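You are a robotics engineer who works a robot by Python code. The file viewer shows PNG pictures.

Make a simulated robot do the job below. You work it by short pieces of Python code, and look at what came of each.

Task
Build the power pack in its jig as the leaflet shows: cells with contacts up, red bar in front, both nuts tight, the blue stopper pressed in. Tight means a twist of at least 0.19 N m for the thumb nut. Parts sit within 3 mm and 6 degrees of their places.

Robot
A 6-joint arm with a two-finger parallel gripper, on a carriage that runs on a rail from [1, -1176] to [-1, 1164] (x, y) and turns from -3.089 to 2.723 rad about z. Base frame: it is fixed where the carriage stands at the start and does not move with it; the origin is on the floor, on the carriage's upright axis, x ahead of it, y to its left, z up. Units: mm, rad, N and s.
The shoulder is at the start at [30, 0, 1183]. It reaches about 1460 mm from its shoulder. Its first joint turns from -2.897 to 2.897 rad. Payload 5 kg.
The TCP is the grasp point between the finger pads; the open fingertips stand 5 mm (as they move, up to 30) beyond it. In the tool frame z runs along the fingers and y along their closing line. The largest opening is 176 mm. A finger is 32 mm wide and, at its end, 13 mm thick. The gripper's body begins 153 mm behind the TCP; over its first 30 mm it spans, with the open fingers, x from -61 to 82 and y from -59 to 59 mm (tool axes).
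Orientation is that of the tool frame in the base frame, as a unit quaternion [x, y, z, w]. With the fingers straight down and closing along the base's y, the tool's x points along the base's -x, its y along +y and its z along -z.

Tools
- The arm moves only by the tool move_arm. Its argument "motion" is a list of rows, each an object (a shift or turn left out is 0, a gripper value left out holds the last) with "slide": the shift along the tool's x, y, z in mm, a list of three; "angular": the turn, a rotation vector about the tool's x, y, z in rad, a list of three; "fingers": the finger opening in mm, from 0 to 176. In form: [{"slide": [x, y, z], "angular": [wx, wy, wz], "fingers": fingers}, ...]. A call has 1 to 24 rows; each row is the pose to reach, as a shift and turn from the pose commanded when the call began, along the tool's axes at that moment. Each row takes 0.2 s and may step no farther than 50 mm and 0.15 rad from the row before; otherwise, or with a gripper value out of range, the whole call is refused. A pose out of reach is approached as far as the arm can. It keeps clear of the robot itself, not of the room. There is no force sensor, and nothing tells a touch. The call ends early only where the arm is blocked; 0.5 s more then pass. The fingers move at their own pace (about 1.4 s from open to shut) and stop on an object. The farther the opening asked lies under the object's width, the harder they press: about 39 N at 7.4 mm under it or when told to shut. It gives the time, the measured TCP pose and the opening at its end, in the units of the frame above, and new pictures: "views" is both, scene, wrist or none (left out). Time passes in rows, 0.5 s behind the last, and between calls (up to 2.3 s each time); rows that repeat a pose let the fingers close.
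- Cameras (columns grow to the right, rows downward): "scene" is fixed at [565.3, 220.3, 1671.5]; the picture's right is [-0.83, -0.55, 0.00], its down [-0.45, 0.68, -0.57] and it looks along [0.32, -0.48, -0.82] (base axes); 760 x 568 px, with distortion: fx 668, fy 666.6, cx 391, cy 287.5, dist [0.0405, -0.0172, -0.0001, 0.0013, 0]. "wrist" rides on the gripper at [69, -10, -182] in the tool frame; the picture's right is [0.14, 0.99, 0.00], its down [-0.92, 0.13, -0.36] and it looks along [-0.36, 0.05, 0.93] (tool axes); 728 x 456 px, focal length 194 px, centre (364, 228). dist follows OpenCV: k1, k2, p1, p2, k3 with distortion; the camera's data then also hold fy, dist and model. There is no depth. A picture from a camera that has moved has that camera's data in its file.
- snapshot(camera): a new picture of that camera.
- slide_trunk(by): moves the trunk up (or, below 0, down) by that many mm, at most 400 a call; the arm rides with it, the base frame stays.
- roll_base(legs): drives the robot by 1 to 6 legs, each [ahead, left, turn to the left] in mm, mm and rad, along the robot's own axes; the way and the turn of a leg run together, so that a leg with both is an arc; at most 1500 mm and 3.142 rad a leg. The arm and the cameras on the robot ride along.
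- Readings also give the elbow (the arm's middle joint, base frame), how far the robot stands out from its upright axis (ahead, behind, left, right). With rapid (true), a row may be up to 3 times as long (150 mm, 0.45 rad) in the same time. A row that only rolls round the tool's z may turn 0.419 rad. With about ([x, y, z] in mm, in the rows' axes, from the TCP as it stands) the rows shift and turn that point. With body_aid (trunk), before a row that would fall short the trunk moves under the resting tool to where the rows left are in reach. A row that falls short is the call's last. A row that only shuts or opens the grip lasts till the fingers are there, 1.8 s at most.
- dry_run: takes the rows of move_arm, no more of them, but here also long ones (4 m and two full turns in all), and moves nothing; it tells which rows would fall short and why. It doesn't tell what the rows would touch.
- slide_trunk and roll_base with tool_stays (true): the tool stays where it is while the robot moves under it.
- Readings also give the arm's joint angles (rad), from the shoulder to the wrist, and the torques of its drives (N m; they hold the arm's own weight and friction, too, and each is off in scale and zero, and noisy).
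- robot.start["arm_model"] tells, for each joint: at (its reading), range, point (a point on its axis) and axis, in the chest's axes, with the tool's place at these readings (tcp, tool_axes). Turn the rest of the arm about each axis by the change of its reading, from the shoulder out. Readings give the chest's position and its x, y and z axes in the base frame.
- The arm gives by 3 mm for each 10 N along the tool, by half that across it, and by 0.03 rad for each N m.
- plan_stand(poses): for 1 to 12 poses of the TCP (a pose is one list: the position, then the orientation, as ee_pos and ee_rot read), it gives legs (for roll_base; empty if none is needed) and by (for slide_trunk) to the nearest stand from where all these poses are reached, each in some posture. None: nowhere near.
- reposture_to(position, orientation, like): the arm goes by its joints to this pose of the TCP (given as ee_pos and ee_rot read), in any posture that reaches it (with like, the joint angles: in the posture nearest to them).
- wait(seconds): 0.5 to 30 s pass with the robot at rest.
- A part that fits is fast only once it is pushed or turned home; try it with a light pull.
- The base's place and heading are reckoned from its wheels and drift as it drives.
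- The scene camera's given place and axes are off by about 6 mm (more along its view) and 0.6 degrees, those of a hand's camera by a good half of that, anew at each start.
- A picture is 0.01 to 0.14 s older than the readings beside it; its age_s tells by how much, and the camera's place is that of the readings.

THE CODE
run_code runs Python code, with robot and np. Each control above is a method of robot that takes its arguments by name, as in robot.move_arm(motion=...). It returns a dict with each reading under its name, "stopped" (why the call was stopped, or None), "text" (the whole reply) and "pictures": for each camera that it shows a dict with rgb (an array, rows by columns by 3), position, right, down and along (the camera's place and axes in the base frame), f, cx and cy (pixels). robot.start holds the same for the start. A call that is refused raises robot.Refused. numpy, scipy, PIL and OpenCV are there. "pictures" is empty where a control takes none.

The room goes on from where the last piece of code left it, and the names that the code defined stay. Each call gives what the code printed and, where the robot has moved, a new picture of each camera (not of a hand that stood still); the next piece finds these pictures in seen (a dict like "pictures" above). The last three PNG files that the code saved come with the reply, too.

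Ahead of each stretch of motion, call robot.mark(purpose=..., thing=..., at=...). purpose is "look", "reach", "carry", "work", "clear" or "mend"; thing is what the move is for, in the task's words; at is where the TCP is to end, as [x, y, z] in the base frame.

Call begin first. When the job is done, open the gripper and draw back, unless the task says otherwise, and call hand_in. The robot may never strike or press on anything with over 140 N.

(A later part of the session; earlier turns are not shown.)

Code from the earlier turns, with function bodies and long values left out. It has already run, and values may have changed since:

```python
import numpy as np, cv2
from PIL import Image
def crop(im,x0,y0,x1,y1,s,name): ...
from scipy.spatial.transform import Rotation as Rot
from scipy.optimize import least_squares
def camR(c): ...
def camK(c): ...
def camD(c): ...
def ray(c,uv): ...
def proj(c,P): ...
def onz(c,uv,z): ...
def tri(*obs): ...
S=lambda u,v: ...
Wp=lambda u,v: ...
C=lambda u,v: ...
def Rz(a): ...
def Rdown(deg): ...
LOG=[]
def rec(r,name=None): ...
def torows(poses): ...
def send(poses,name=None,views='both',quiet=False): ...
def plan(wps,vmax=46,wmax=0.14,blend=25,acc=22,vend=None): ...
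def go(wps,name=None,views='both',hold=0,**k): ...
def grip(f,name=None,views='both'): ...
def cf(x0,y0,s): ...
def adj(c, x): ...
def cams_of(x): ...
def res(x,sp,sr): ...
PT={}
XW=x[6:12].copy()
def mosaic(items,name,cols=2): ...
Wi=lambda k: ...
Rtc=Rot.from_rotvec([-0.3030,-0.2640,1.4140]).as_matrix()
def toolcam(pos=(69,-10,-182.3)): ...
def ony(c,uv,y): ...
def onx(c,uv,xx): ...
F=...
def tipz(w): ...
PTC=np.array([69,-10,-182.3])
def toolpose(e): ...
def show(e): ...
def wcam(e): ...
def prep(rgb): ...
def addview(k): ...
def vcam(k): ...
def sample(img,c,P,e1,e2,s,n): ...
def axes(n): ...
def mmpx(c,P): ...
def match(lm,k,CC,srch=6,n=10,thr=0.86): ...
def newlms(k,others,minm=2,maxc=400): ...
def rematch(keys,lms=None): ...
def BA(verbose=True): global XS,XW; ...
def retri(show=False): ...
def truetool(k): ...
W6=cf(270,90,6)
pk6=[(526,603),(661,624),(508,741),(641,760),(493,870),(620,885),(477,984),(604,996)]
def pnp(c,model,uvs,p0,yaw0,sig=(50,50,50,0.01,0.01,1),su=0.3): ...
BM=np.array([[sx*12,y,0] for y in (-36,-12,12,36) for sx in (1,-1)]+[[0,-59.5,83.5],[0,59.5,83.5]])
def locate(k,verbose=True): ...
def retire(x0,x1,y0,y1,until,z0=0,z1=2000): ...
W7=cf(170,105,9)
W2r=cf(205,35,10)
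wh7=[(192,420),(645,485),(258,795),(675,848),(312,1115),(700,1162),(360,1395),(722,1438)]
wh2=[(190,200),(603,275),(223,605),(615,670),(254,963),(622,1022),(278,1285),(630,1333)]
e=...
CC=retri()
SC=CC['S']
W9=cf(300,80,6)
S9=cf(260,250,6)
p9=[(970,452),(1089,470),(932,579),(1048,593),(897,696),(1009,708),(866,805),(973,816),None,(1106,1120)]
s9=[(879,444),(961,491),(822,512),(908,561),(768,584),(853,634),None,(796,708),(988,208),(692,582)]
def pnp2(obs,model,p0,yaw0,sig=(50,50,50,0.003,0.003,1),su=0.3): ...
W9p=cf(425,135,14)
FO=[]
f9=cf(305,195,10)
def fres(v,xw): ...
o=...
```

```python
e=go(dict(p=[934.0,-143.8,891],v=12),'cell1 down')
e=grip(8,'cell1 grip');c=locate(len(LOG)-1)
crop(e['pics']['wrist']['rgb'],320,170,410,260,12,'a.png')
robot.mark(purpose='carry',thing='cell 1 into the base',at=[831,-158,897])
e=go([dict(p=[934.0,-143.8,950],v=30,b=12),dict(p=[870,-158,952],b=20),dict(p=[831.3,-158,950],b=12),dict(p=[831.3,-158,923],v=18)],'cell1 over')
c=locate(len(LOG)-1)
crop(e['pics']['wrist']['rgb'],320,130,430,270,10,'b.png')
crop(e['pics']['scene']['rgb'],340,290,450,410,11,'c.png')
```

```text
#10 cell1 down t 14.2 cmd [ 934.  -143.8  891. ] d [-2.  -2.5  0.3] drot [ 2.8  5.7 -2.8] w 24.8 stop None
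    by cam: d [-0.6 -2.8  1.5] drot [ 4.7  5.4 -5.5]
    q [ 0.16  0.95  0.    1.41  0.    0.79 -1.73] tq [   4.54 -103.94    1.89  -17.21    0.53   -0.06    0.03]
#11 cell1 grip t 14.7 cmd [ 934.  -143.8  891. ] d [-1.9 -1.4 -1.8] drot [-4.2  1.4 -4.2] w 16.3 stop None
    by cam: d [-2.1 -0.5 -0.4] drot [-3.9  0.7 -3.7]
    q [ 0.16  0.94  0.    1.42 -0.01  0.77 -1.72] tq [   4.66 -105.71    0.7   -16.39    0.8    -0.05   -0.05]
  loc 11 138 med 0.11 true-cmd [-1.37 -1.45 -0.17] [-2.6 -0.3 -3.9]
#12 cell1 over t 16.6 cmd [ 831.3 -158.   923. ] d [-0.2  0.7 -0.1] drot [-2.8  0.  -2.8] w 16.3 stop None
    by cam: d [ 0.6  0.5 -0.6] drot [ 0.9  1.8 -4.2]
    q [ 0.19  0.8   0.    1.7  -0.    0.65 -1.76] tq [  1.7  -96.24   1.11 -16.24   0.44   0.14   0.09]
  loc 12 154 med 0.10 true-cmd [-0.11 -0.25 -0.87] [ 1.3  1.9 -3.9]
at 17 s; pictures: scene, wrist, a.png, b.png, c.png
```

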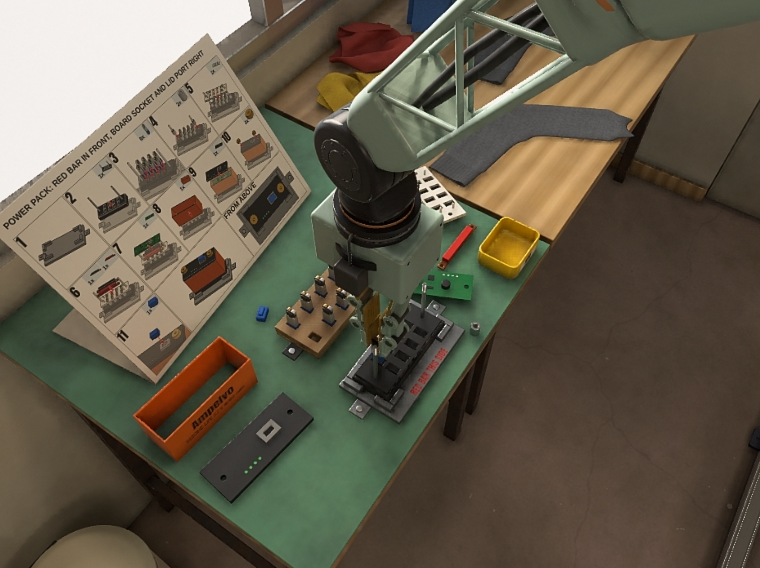

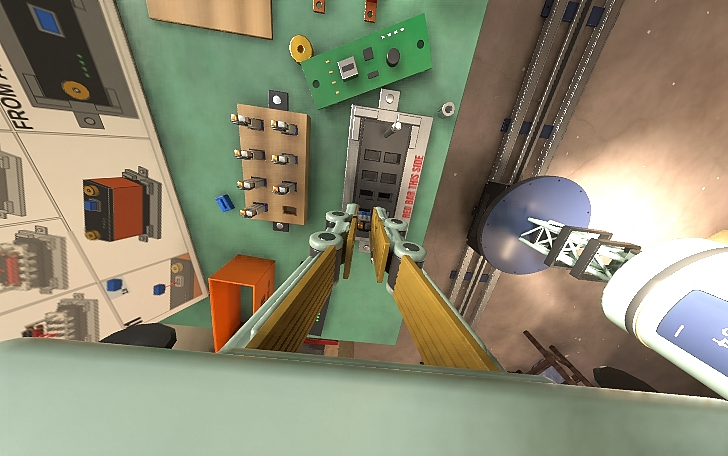

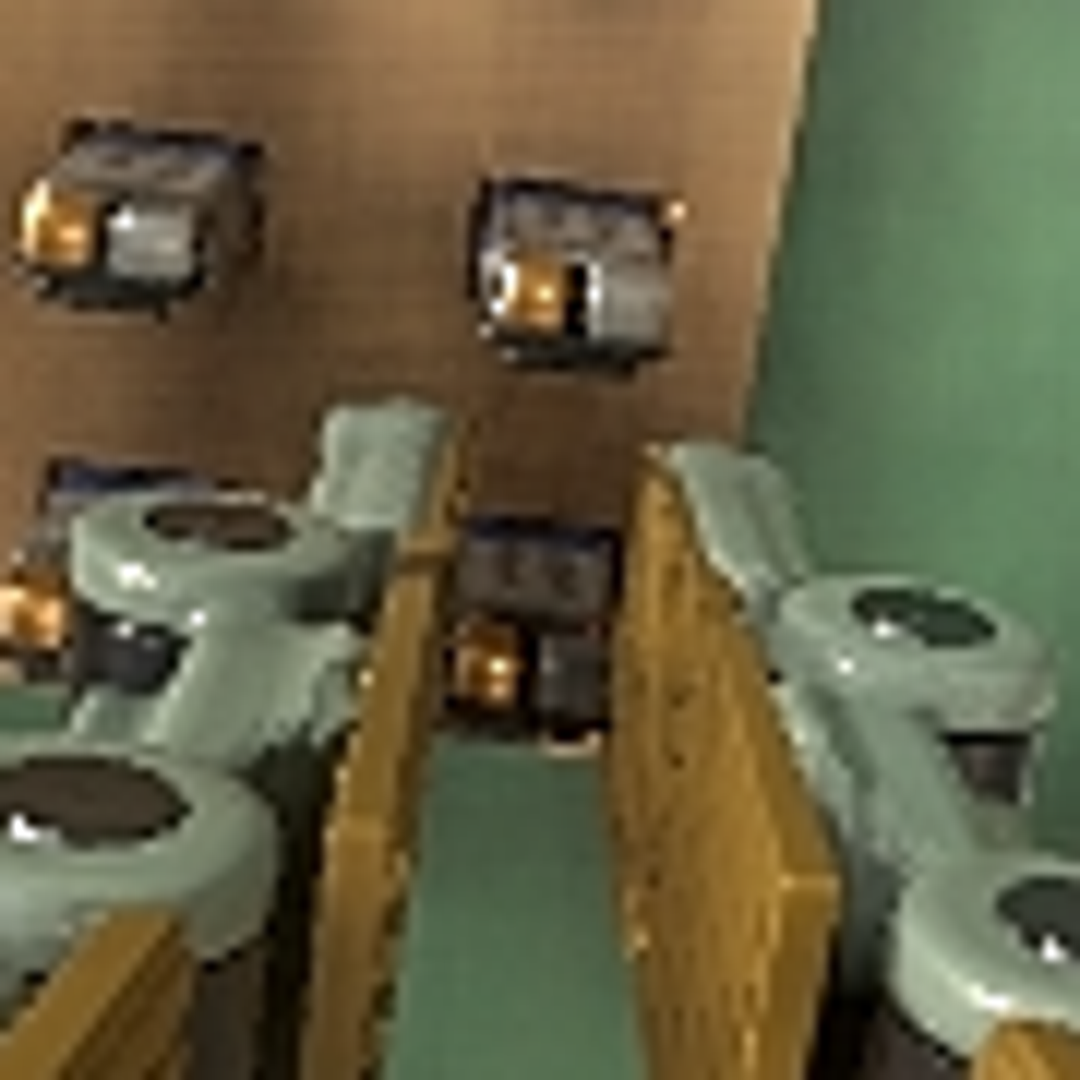

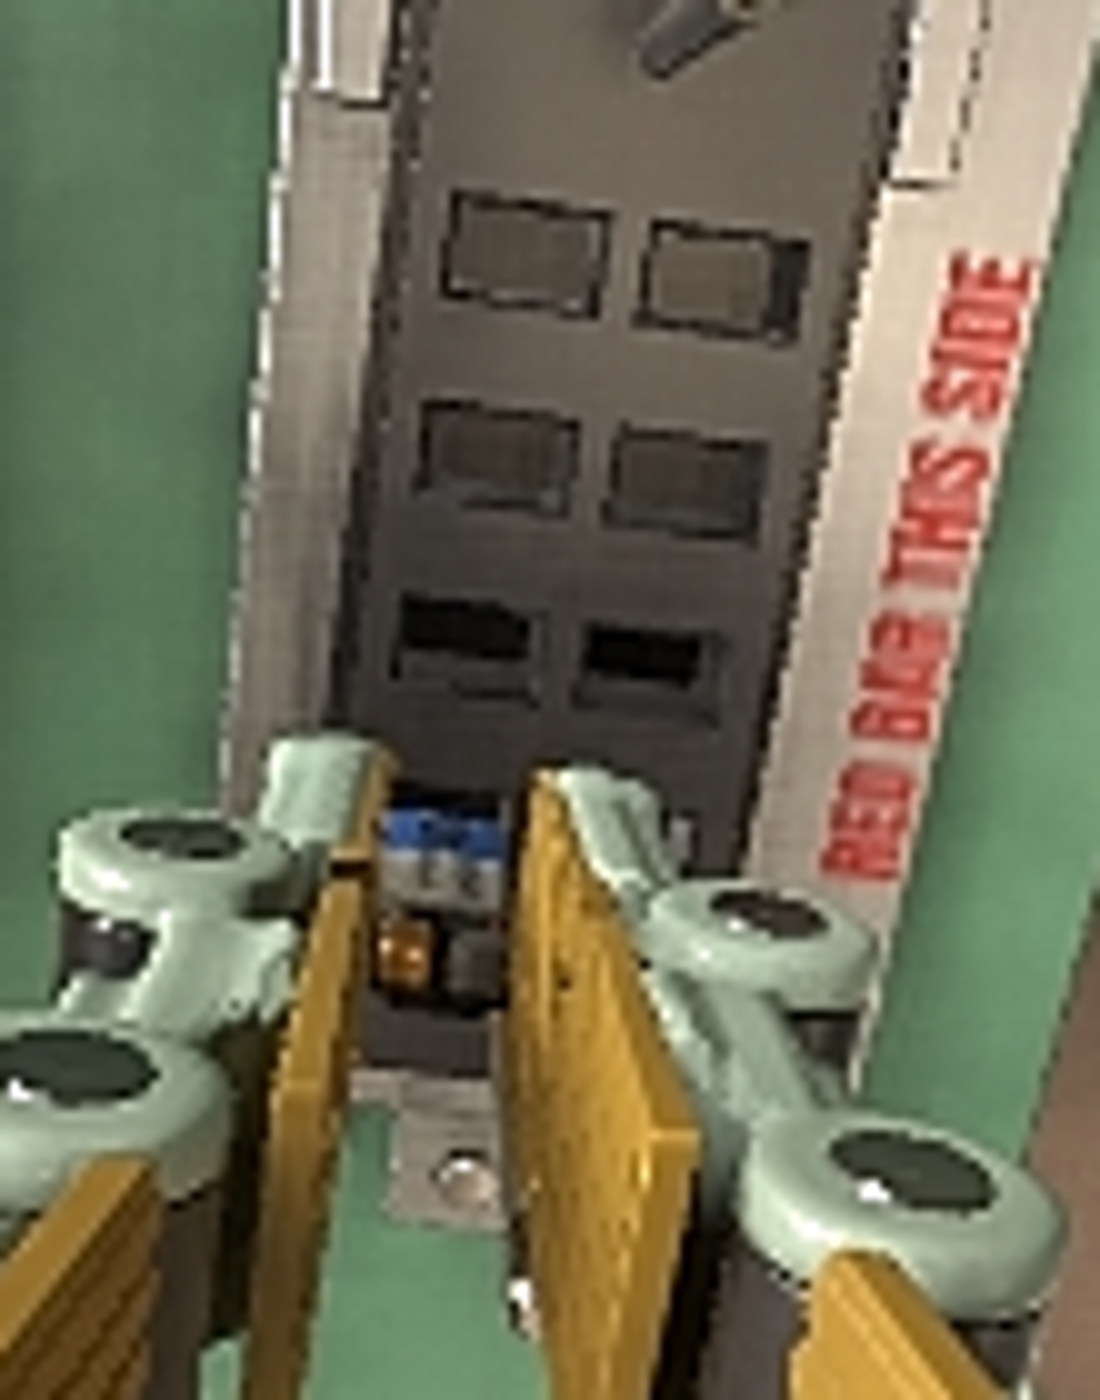

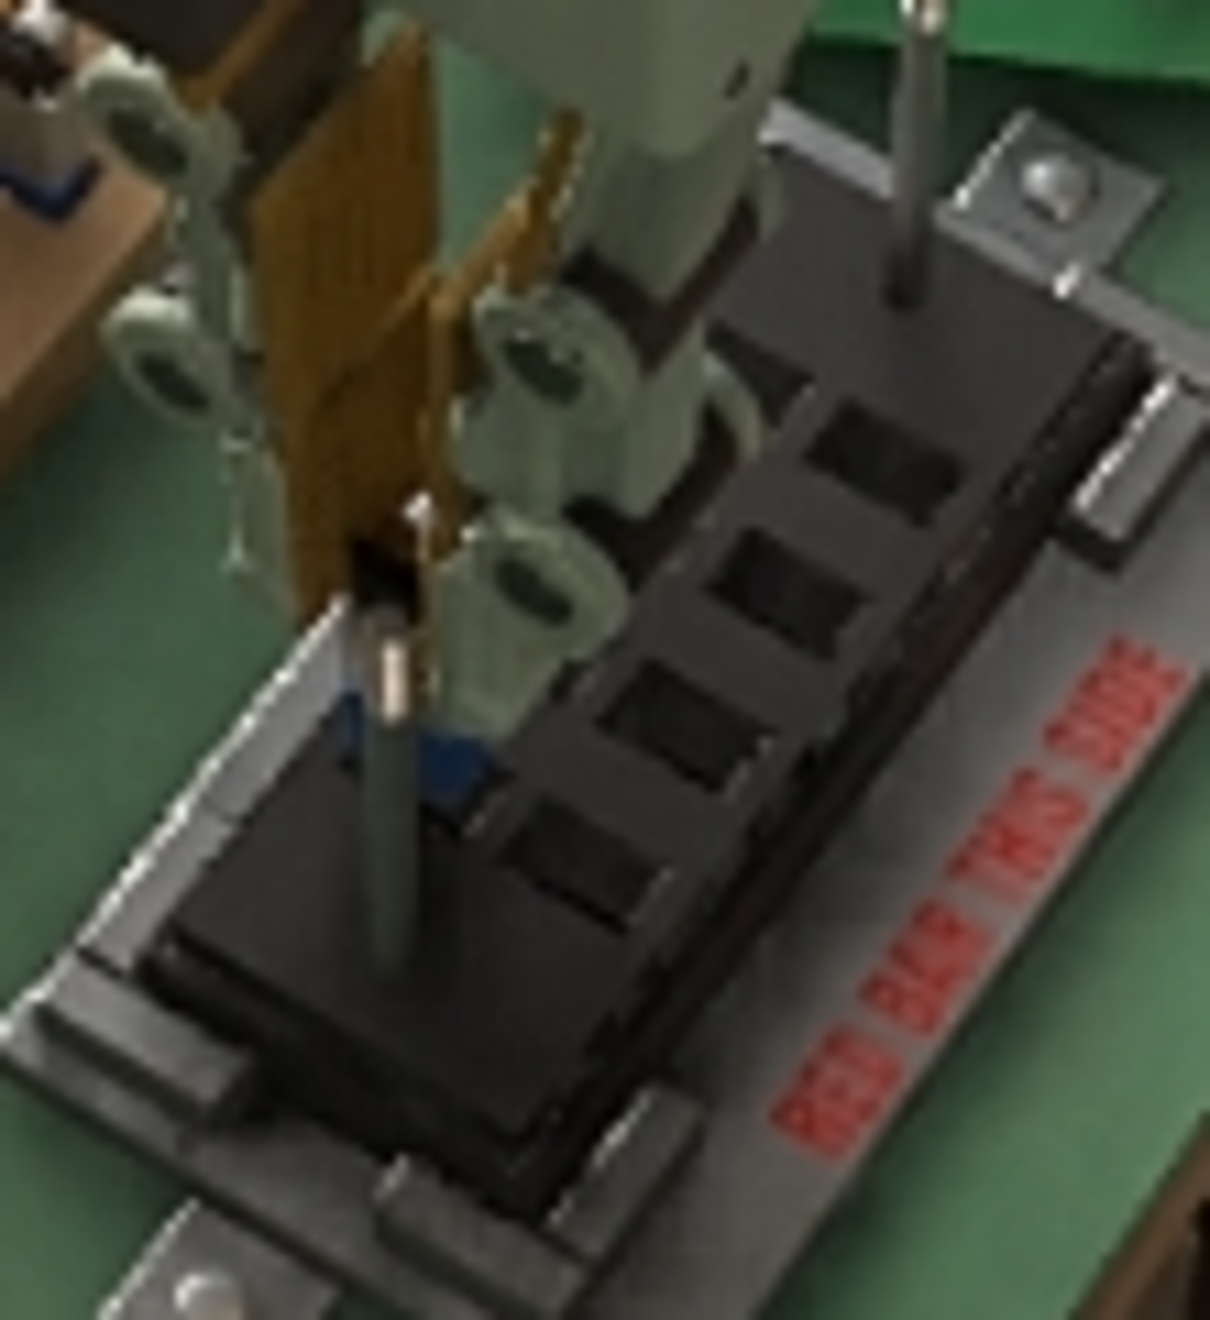

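```python
SC=vcam('S');c=vcam(12);S12=cf(340,290,11);W12=cf(320,130,10)
p,R=truetool(12);print(p)
print('scene corner',onx(SC,S12(452,800),p[0]-8.2),onx(SC,S12(490,757),p[0]-8.2),onx(SC,S12(345,730),p[0]+8.2))
for z in (856,858,860): print(z,[onz(c,W12(*q),z) for q in [(385,805),(502,820)]])
print('pocket near edge',[onz(c,W12(*q),853.6) for q in [(395,778),(505,793)]])
print('pockets',[onz(c,W12(*q),853.6) for q in [(453,190),(614,212),(598,320),(438,297),(653,218),(810,242),(795,346),(633,322),(425,398),(580,418),(565,520),(413,497),(618,424),(768,444),(756,543),(603,522)]])
print('top',tri((c,W12(470,968)),(SC,S12(420,510))))
print('tip',onx(SC,S12(303,618),p[0]+8.2),onx(SC,S12(428,712),p[0]-8.2))
```

```text
[ 831.19 -158.25  922.13]
scene corner [ 822.99 -149.52  862.37] [ 822.99 -158.09  860.67] [ 839.39 -149.64  863.91]
856 [array([ 839.23, -157.39,  856.  ]), array([ 823.7 , -157.36,  856.  ])]
858 [array([ 839.26, -157.96,  858.  ]), array([ 823.85, -157.93,  858.  ])]
860 [array([ 839.29, -158.53,  860.  ]), array([ 824. , -158.5,  860. ])]
pocket near edge [array([ 838.34, -160.54,  853.6 ]), array([ 823.65, -160.4 ,  853.6 ])]
pockets [array([ 840.37, -232.81,  853.6 ]), array([ 821.01, -232.93,  853.6 ]), array([ 820.95, -220.63,  853.6 ]), array([ 840.56, -220.69,  853.6 ]), array([ 816.29, -232.88,  853.6 ]), array([ 797.16, -232.71,  853.6 ]), array([ 796.61, -220.81,  853.6 ]), array([ 816.69, -220.96,  853.6 ]), array([ 840.61, -208.85,  853.6 ]), array([ 821.32, -209.  ,  853.6 ]), array([ 821.25, -196.52,  853.6 ]), array([ 840.57, -196.83,  853.6 ]), array([ 816.54, -208.91,  853.6 ]), array([ 797.67, -208.98,  853.6 ]), array([ 796.85, -196.86,  853.6 ]), array([ 816.46, -196.9 ,  853.6 ])]
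top (array([ 830.59, -157.28,  914.78]), [1.6, 1.6])
tip [ 839.39 -141.96  902.88] [ 822.99 -144.68  891.87]
at 17 s; pictures: none, as the robot has not moved
```

```python
e=go([dict(p=[830.8,-158.6,920],v=8,b=1),dict(p=[830.8,-158.6,895.5],v=9)],'cell1 in')
c=locate(len(LOG)-1)
mosaic([(e['pics']['wrist']['rgb'],330,170,410,260,9),(e['pics']['scene']['rgb'],350,310,430,400,9)],'a.png')
```

```text
#13 cell1 in t 17.7 cmd [ 830.8 -158.6  895.5] d [1.3 1.3 0.1] drot [-0.  -2.8  0. ] w 16.3 stop None
    by cam: d [ 0.6 -0.2  1.6] drot [ 1.4 -1.2 -2.8]
    q [ 0.2   0.83  0.    1.7   0.    0.61 -1.76] tq [  3.61 -91.56   1.05 -13.48   0.44  -0.13  -0.01]
  loc 13 137 med 0.10 true-cmd [ 0.46 -0.23  1.22] [ 1.7  0.  -3.2]
at 18 s; pictures: scene, wrist, a.png
```

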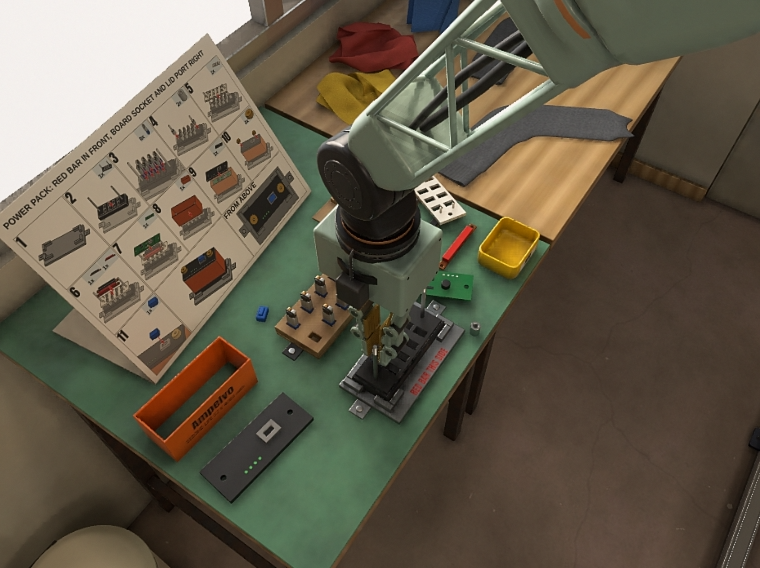

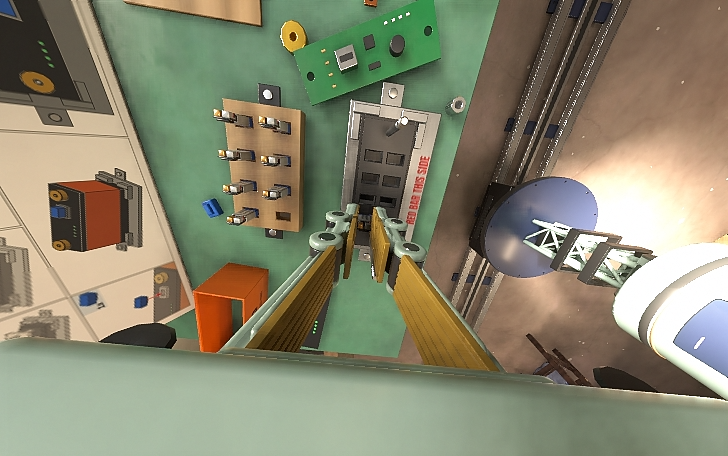

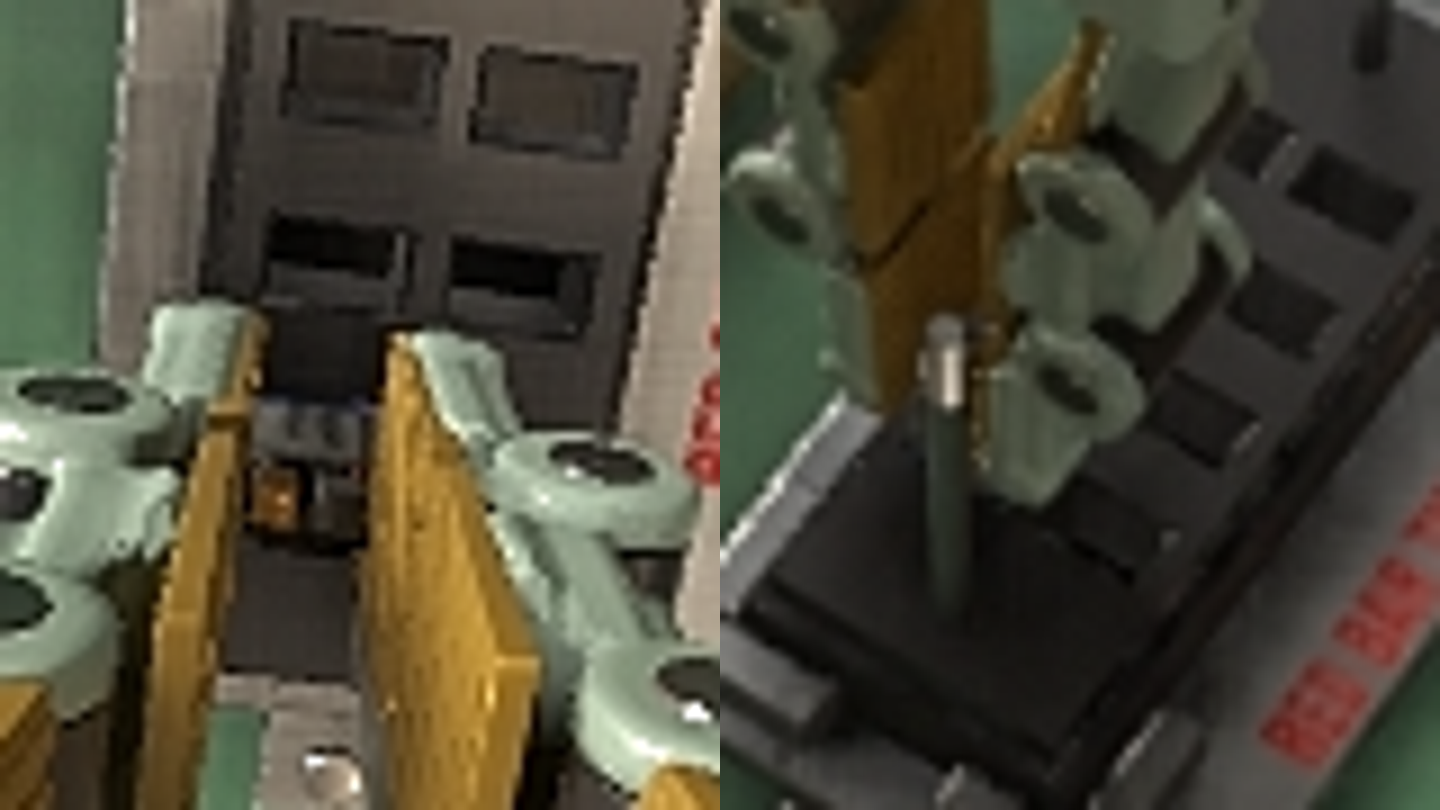

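```python
robot.mark(purpose='clear',thing='cell 1',at=[831,-159,925])
e=grip(25,'cell1 release',views='none')
robot.mark(purpose='reach',thing='cell 2',at=[934,-175,899])
e=go([dict(p=[830.8,-158.8,928],v=25,b=10),dict(p=[934.4,-174.5,928],b=14),dict(p=[934.4,-174.5,899],v=14)],'cell2 down')
c=locate(len(LOG)-1)
e=grip(7,'cell2 grip');c=locate(len(LOG)-1)
mosaic([(e['pics']['wrist']['rgb'],330,170,410,260,9),(e['pics']['scene']['rgb'],350,310,430,400,9)],'a.png')
crop(e['pics']['wrist']['rgb'],410,150,520,280,10,'b.png')
```

```text
#14 cell1 release t 18.5 cmd [ 830.8 -158.6  895.5] d [ 1.   0.5 -2.5] drot [ 2.8 -0.   0. ] w 25.2 stop None
    q [ 0.2   0.83  0.    1.7   0.    0.61 -1.77] tq [  1.87 -97.22   1.91 -13.26   0.34  -0.22  -0.12]
#15 cell2 down t 20.4 cmd [ 934.4 -174.5  899. ] d [-0.3  0.6  0.4] drot [ 1.4  1.4 -1.4] w 25.2 stop None
    by cam: d [-1.1 -0.2  0.8] drot [ 2.9  2.6 -1.7]
    q [ 0.19  0.94  0.    1.4   0.    0.8  -1.76] tq [   3.97 -107.27    1.09  -16.37    0.51   -0.08   -0.16]
  loc 15 141 med 0.12 true-cmd [-0.45 -1.13  0.37] [ 4.4  2.6 -2.9]
#16 cell2 grip t 20.9 cmd [ 934.4 -174.5  899. ] d [-0.4  0.6  0.4] drot [ 1.4  1.4 -1.4] w 16.2 stop None
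    by cam: d [-1.1 -0.2  0.8] drot [ 2.8  2.3 -1.7]
    q [ 0.19  0.94  0.    1.4   0.    0.8  -1.76] tq [   3.79 -105.96    1.11  -18.2     0.48   -0.23   -0.05]
  loc 16 140 med 0.11 true-cmd [-0.55 -1.1   0.51] [ 4.2  1.4 -2.9]
at 21 s; pictures: scene, wrist, a.png, b.png
```

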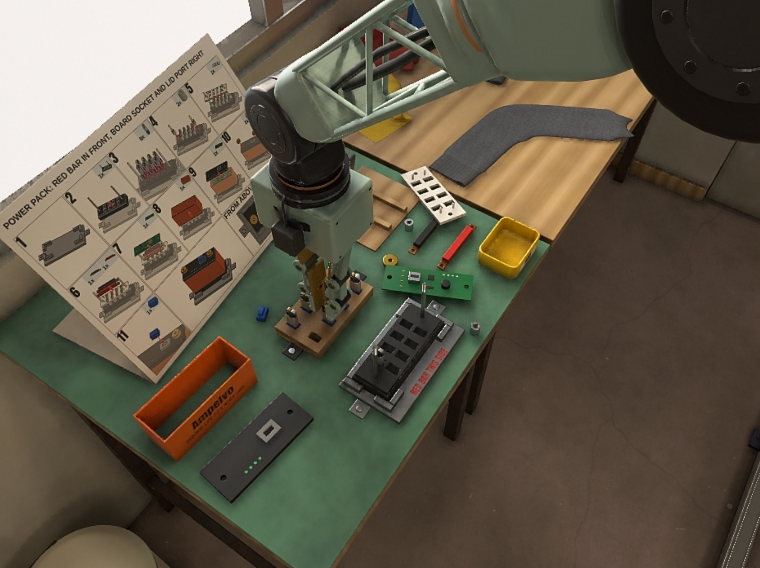

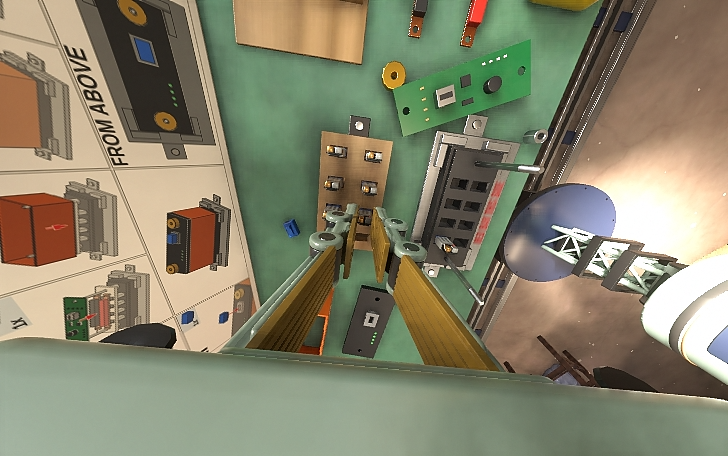

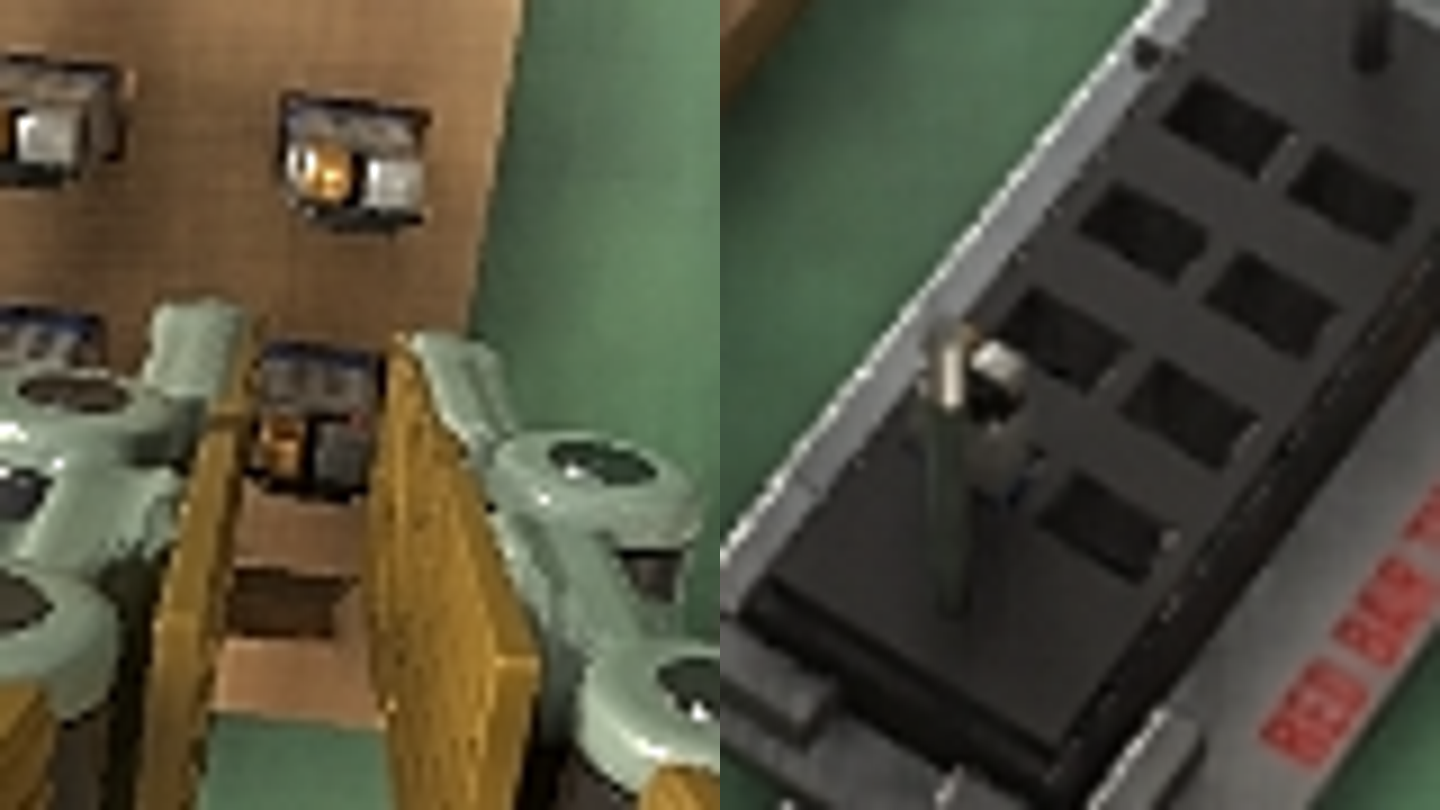

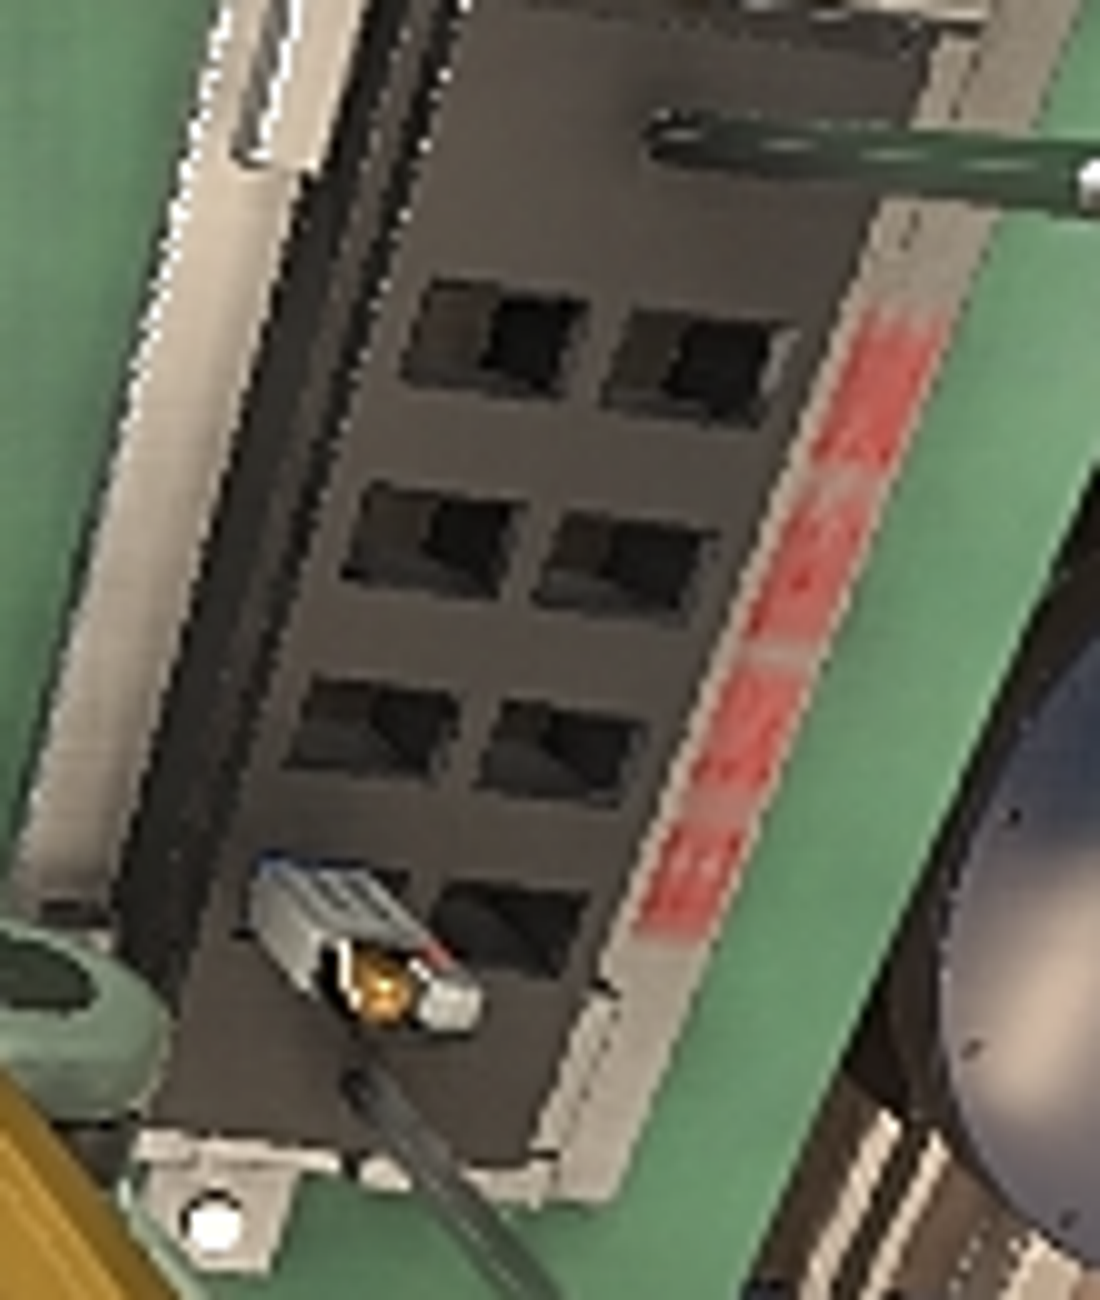

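```python
print('cell1 top',tri((vcam(16),cf(410,150,10)(452,1003)),(vcam('S'),(350+275/9,310+358/9))))
robot.mark(purpose='carry',thing='cell 2 into the base',at=[830.8,-179.3,904])
e=go([dict(p=[934.4,-174.5,940],v=25,b=10),dict(p=[830.8,-179.3,941],b=9),dict(p=[830.8,-179.3,929],v=12)],'cell2 over')
def cellview(k,zb,tgt,name='a.png'):
    c=locate(k);p,R=truetool(k)
    x0,y0,s=335,180,14
    im=np.array(Image.fromarray(Wi(k)[y0:y0+65,x0:x0+60]).resize((60*s,65*s),Image.BICUBIC))
    im=(255*(im/255.)**0.7).astype(np.uint8);im2=im.copy()
    def draw(im,c,pts,col,x0,y0,s):
        uv=((proj(c,pts)-[x0,y0])*s).round().astype(np.int32);cv2.polylines(im,[uv],True,col,1,cv2.LINE_AA)
    box=lambda cx,cy,z,a,b:[[cx+a,cy+b,z],[cx+a,cy-b,z],[cx-a,cy-b,z],[cx-a,cy+b,z]]
    zb=p[2]-zb
    draw(im2,c,box(*tgt,853.6,9.7,5.9),(255,255,0),x0,y0,s);draw(im2,c,box(*tgt,zb,8.2,4.3),(0,255,0),x0,y0,s);draw(im2,c,box(*tgt,zb+47.5,8.2,4.3),(255,0,255),x0,y0,s)
    SC=vcam('S');u,v=proj(SC,[tgt[0],tgt[1],865])[0].astype(int);sx,sy=u-30,v-32
    a=np.array(Image.fromarray(LOG[k]['pics']['scene']['rgb'][sy:sy+55,sx:sx+60]).resize((60*s,55*s),Image.BICUBIC));a=(255*(a/255.)**0.7).astype(np.uint8);b=a.copy()
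    draw(b,SC,box(*tgt,853.6,9.7,5.9),(255,255,0),sx,sy,s);draw(b,SC,box(*tgt,zb,8.2,4.3),(0,255,0),sx,sy,s)
    Image.fromarray(np.vstack([np.hstack([im,im2]),np.hstack([a,b])])).save(name);print('tool',p,'bottom z',zb)
cellview(len(LOG)-1,69.8,(830.8,-178.8))
```

```text
cell1 top (array([ 828.05, -156.57,  883.29]), [0.3, 0.3])
#17 cell2 over t 22.6 cmd [ 830.8 -179.3  929. ] d [-1.6  0.  -1.2] drot [ 1.4  1.4 -1.4] w 16.2 stop None
    by cam: d [-2.1 -0.9  1.4] drot [ 5.5  3.  -4.5]
    q [ 0.22  0.8   0.    1.68  0.    0.67 -1.79] tq [  2.68 -93.16   0.36 -15.72   0.43   0.05   0.13]
  loc 17 157 med 0.09 true-cmd [-1.79 -0.99  0.13] [ 5.2  3.7 -3.2]
tool [ 829.01 -180.29  929.13] bottom z 859.3296258579632
at 23 s; pictures: scene, wrist, a.png
```

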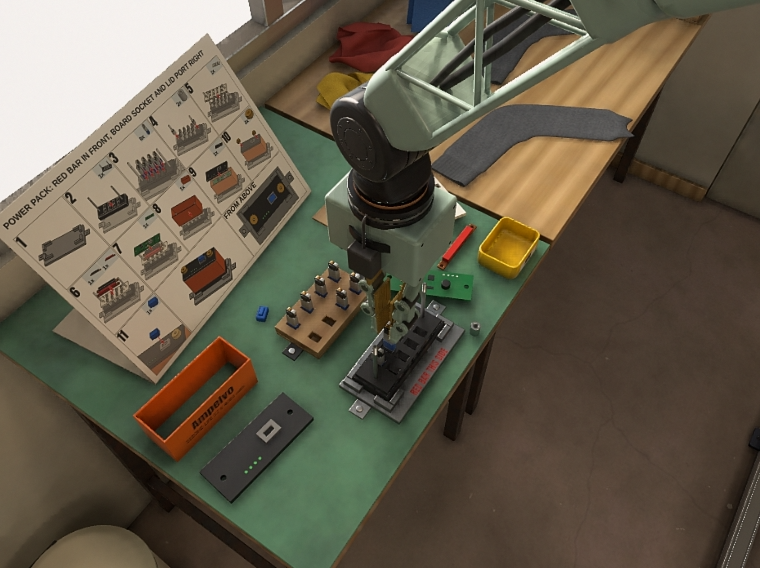

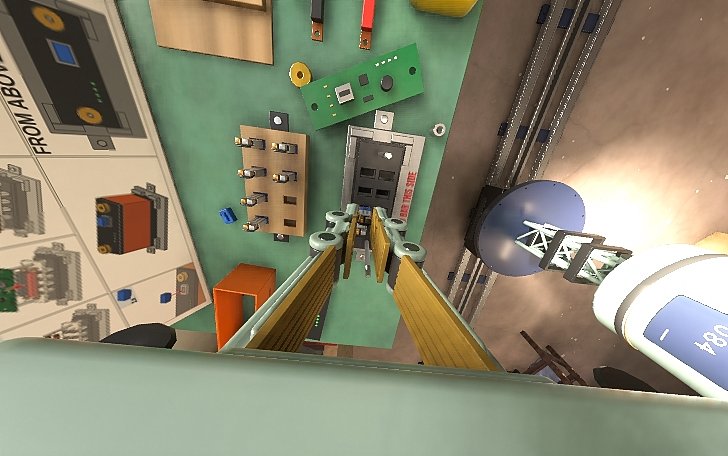

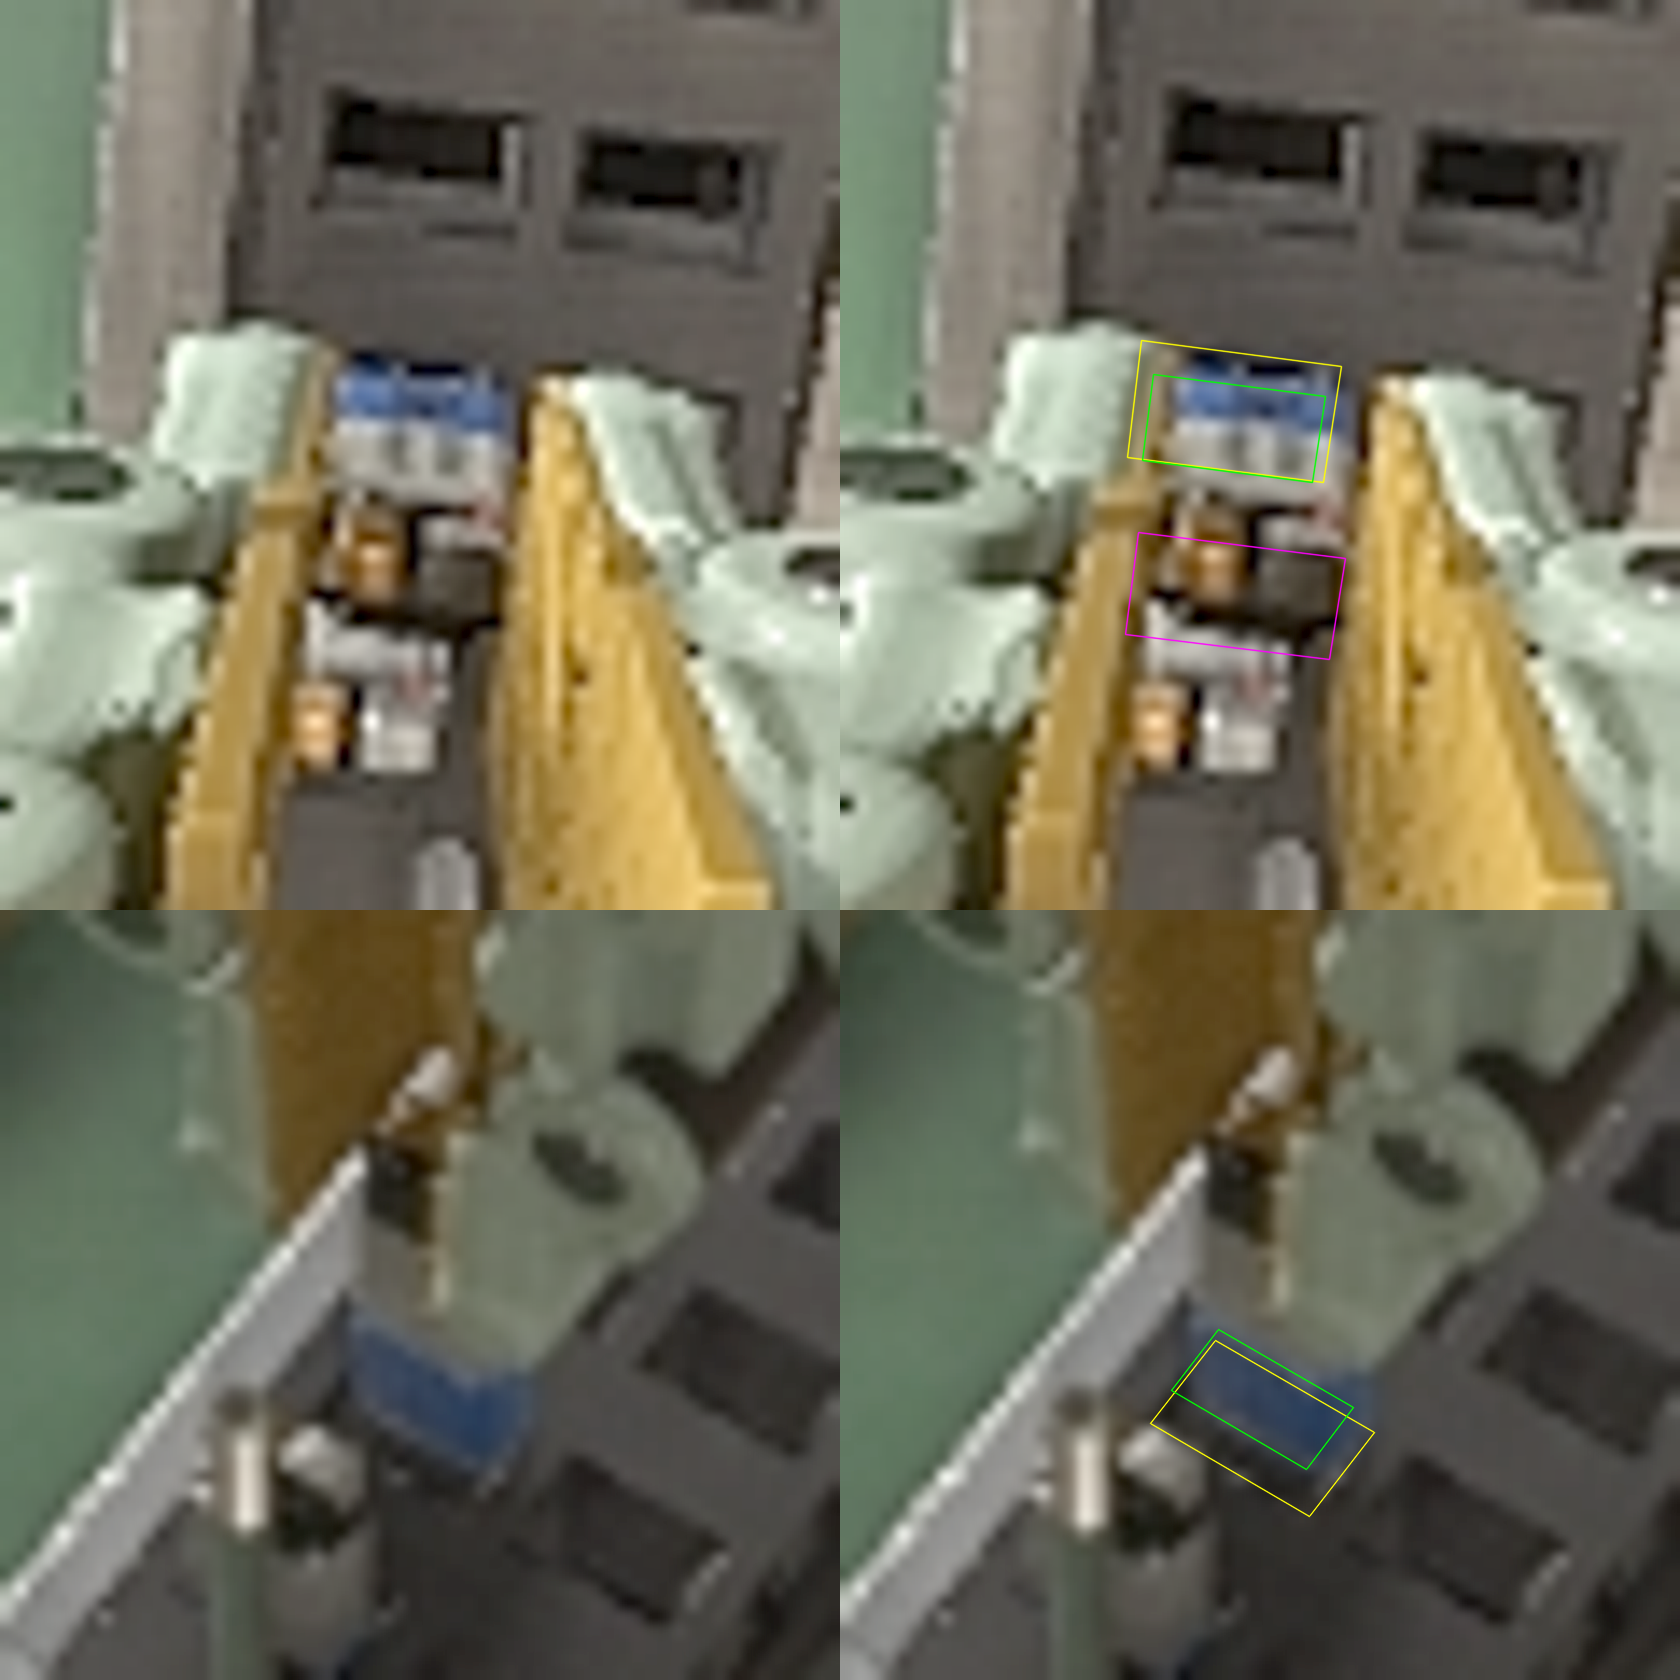

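```python
e=go([dict(p=[832.1,-178.5,927.5],v=8,b=0.5),dict(p=[832.1,-178.5,919],v=6)],'cell2 entry')
cellview(len(LOG)-1,69.8,(830.8,-178.8))
```

```text
#18 cell2 entry t 23.4 cmd [ 832.1 -178.5  919. ] d [-0.9 -0.7 -0.8] drot [ 1.4  1.4 -1.4] w 16.2 stop None
    by cam: d [-0.8  0.6  0.1] drot [ 3.6  0.1 -4.8]
    q [ 0.22  0.81  0.    1.68  0.    0.65 -1.79] tq [  3.73 -96.05   0.36 -15.72   0.35  -0.17  -0.04]
  loc 18 155 med 0.09 true-cmd [-0.88 -0.41 -0.22] [ 3.5  1.6 -2.9]
tool [ 831.22 -178.91  918.78] bottom z 848.9797931110786
at 23 s; pictures: scene, wrist, a.png
```

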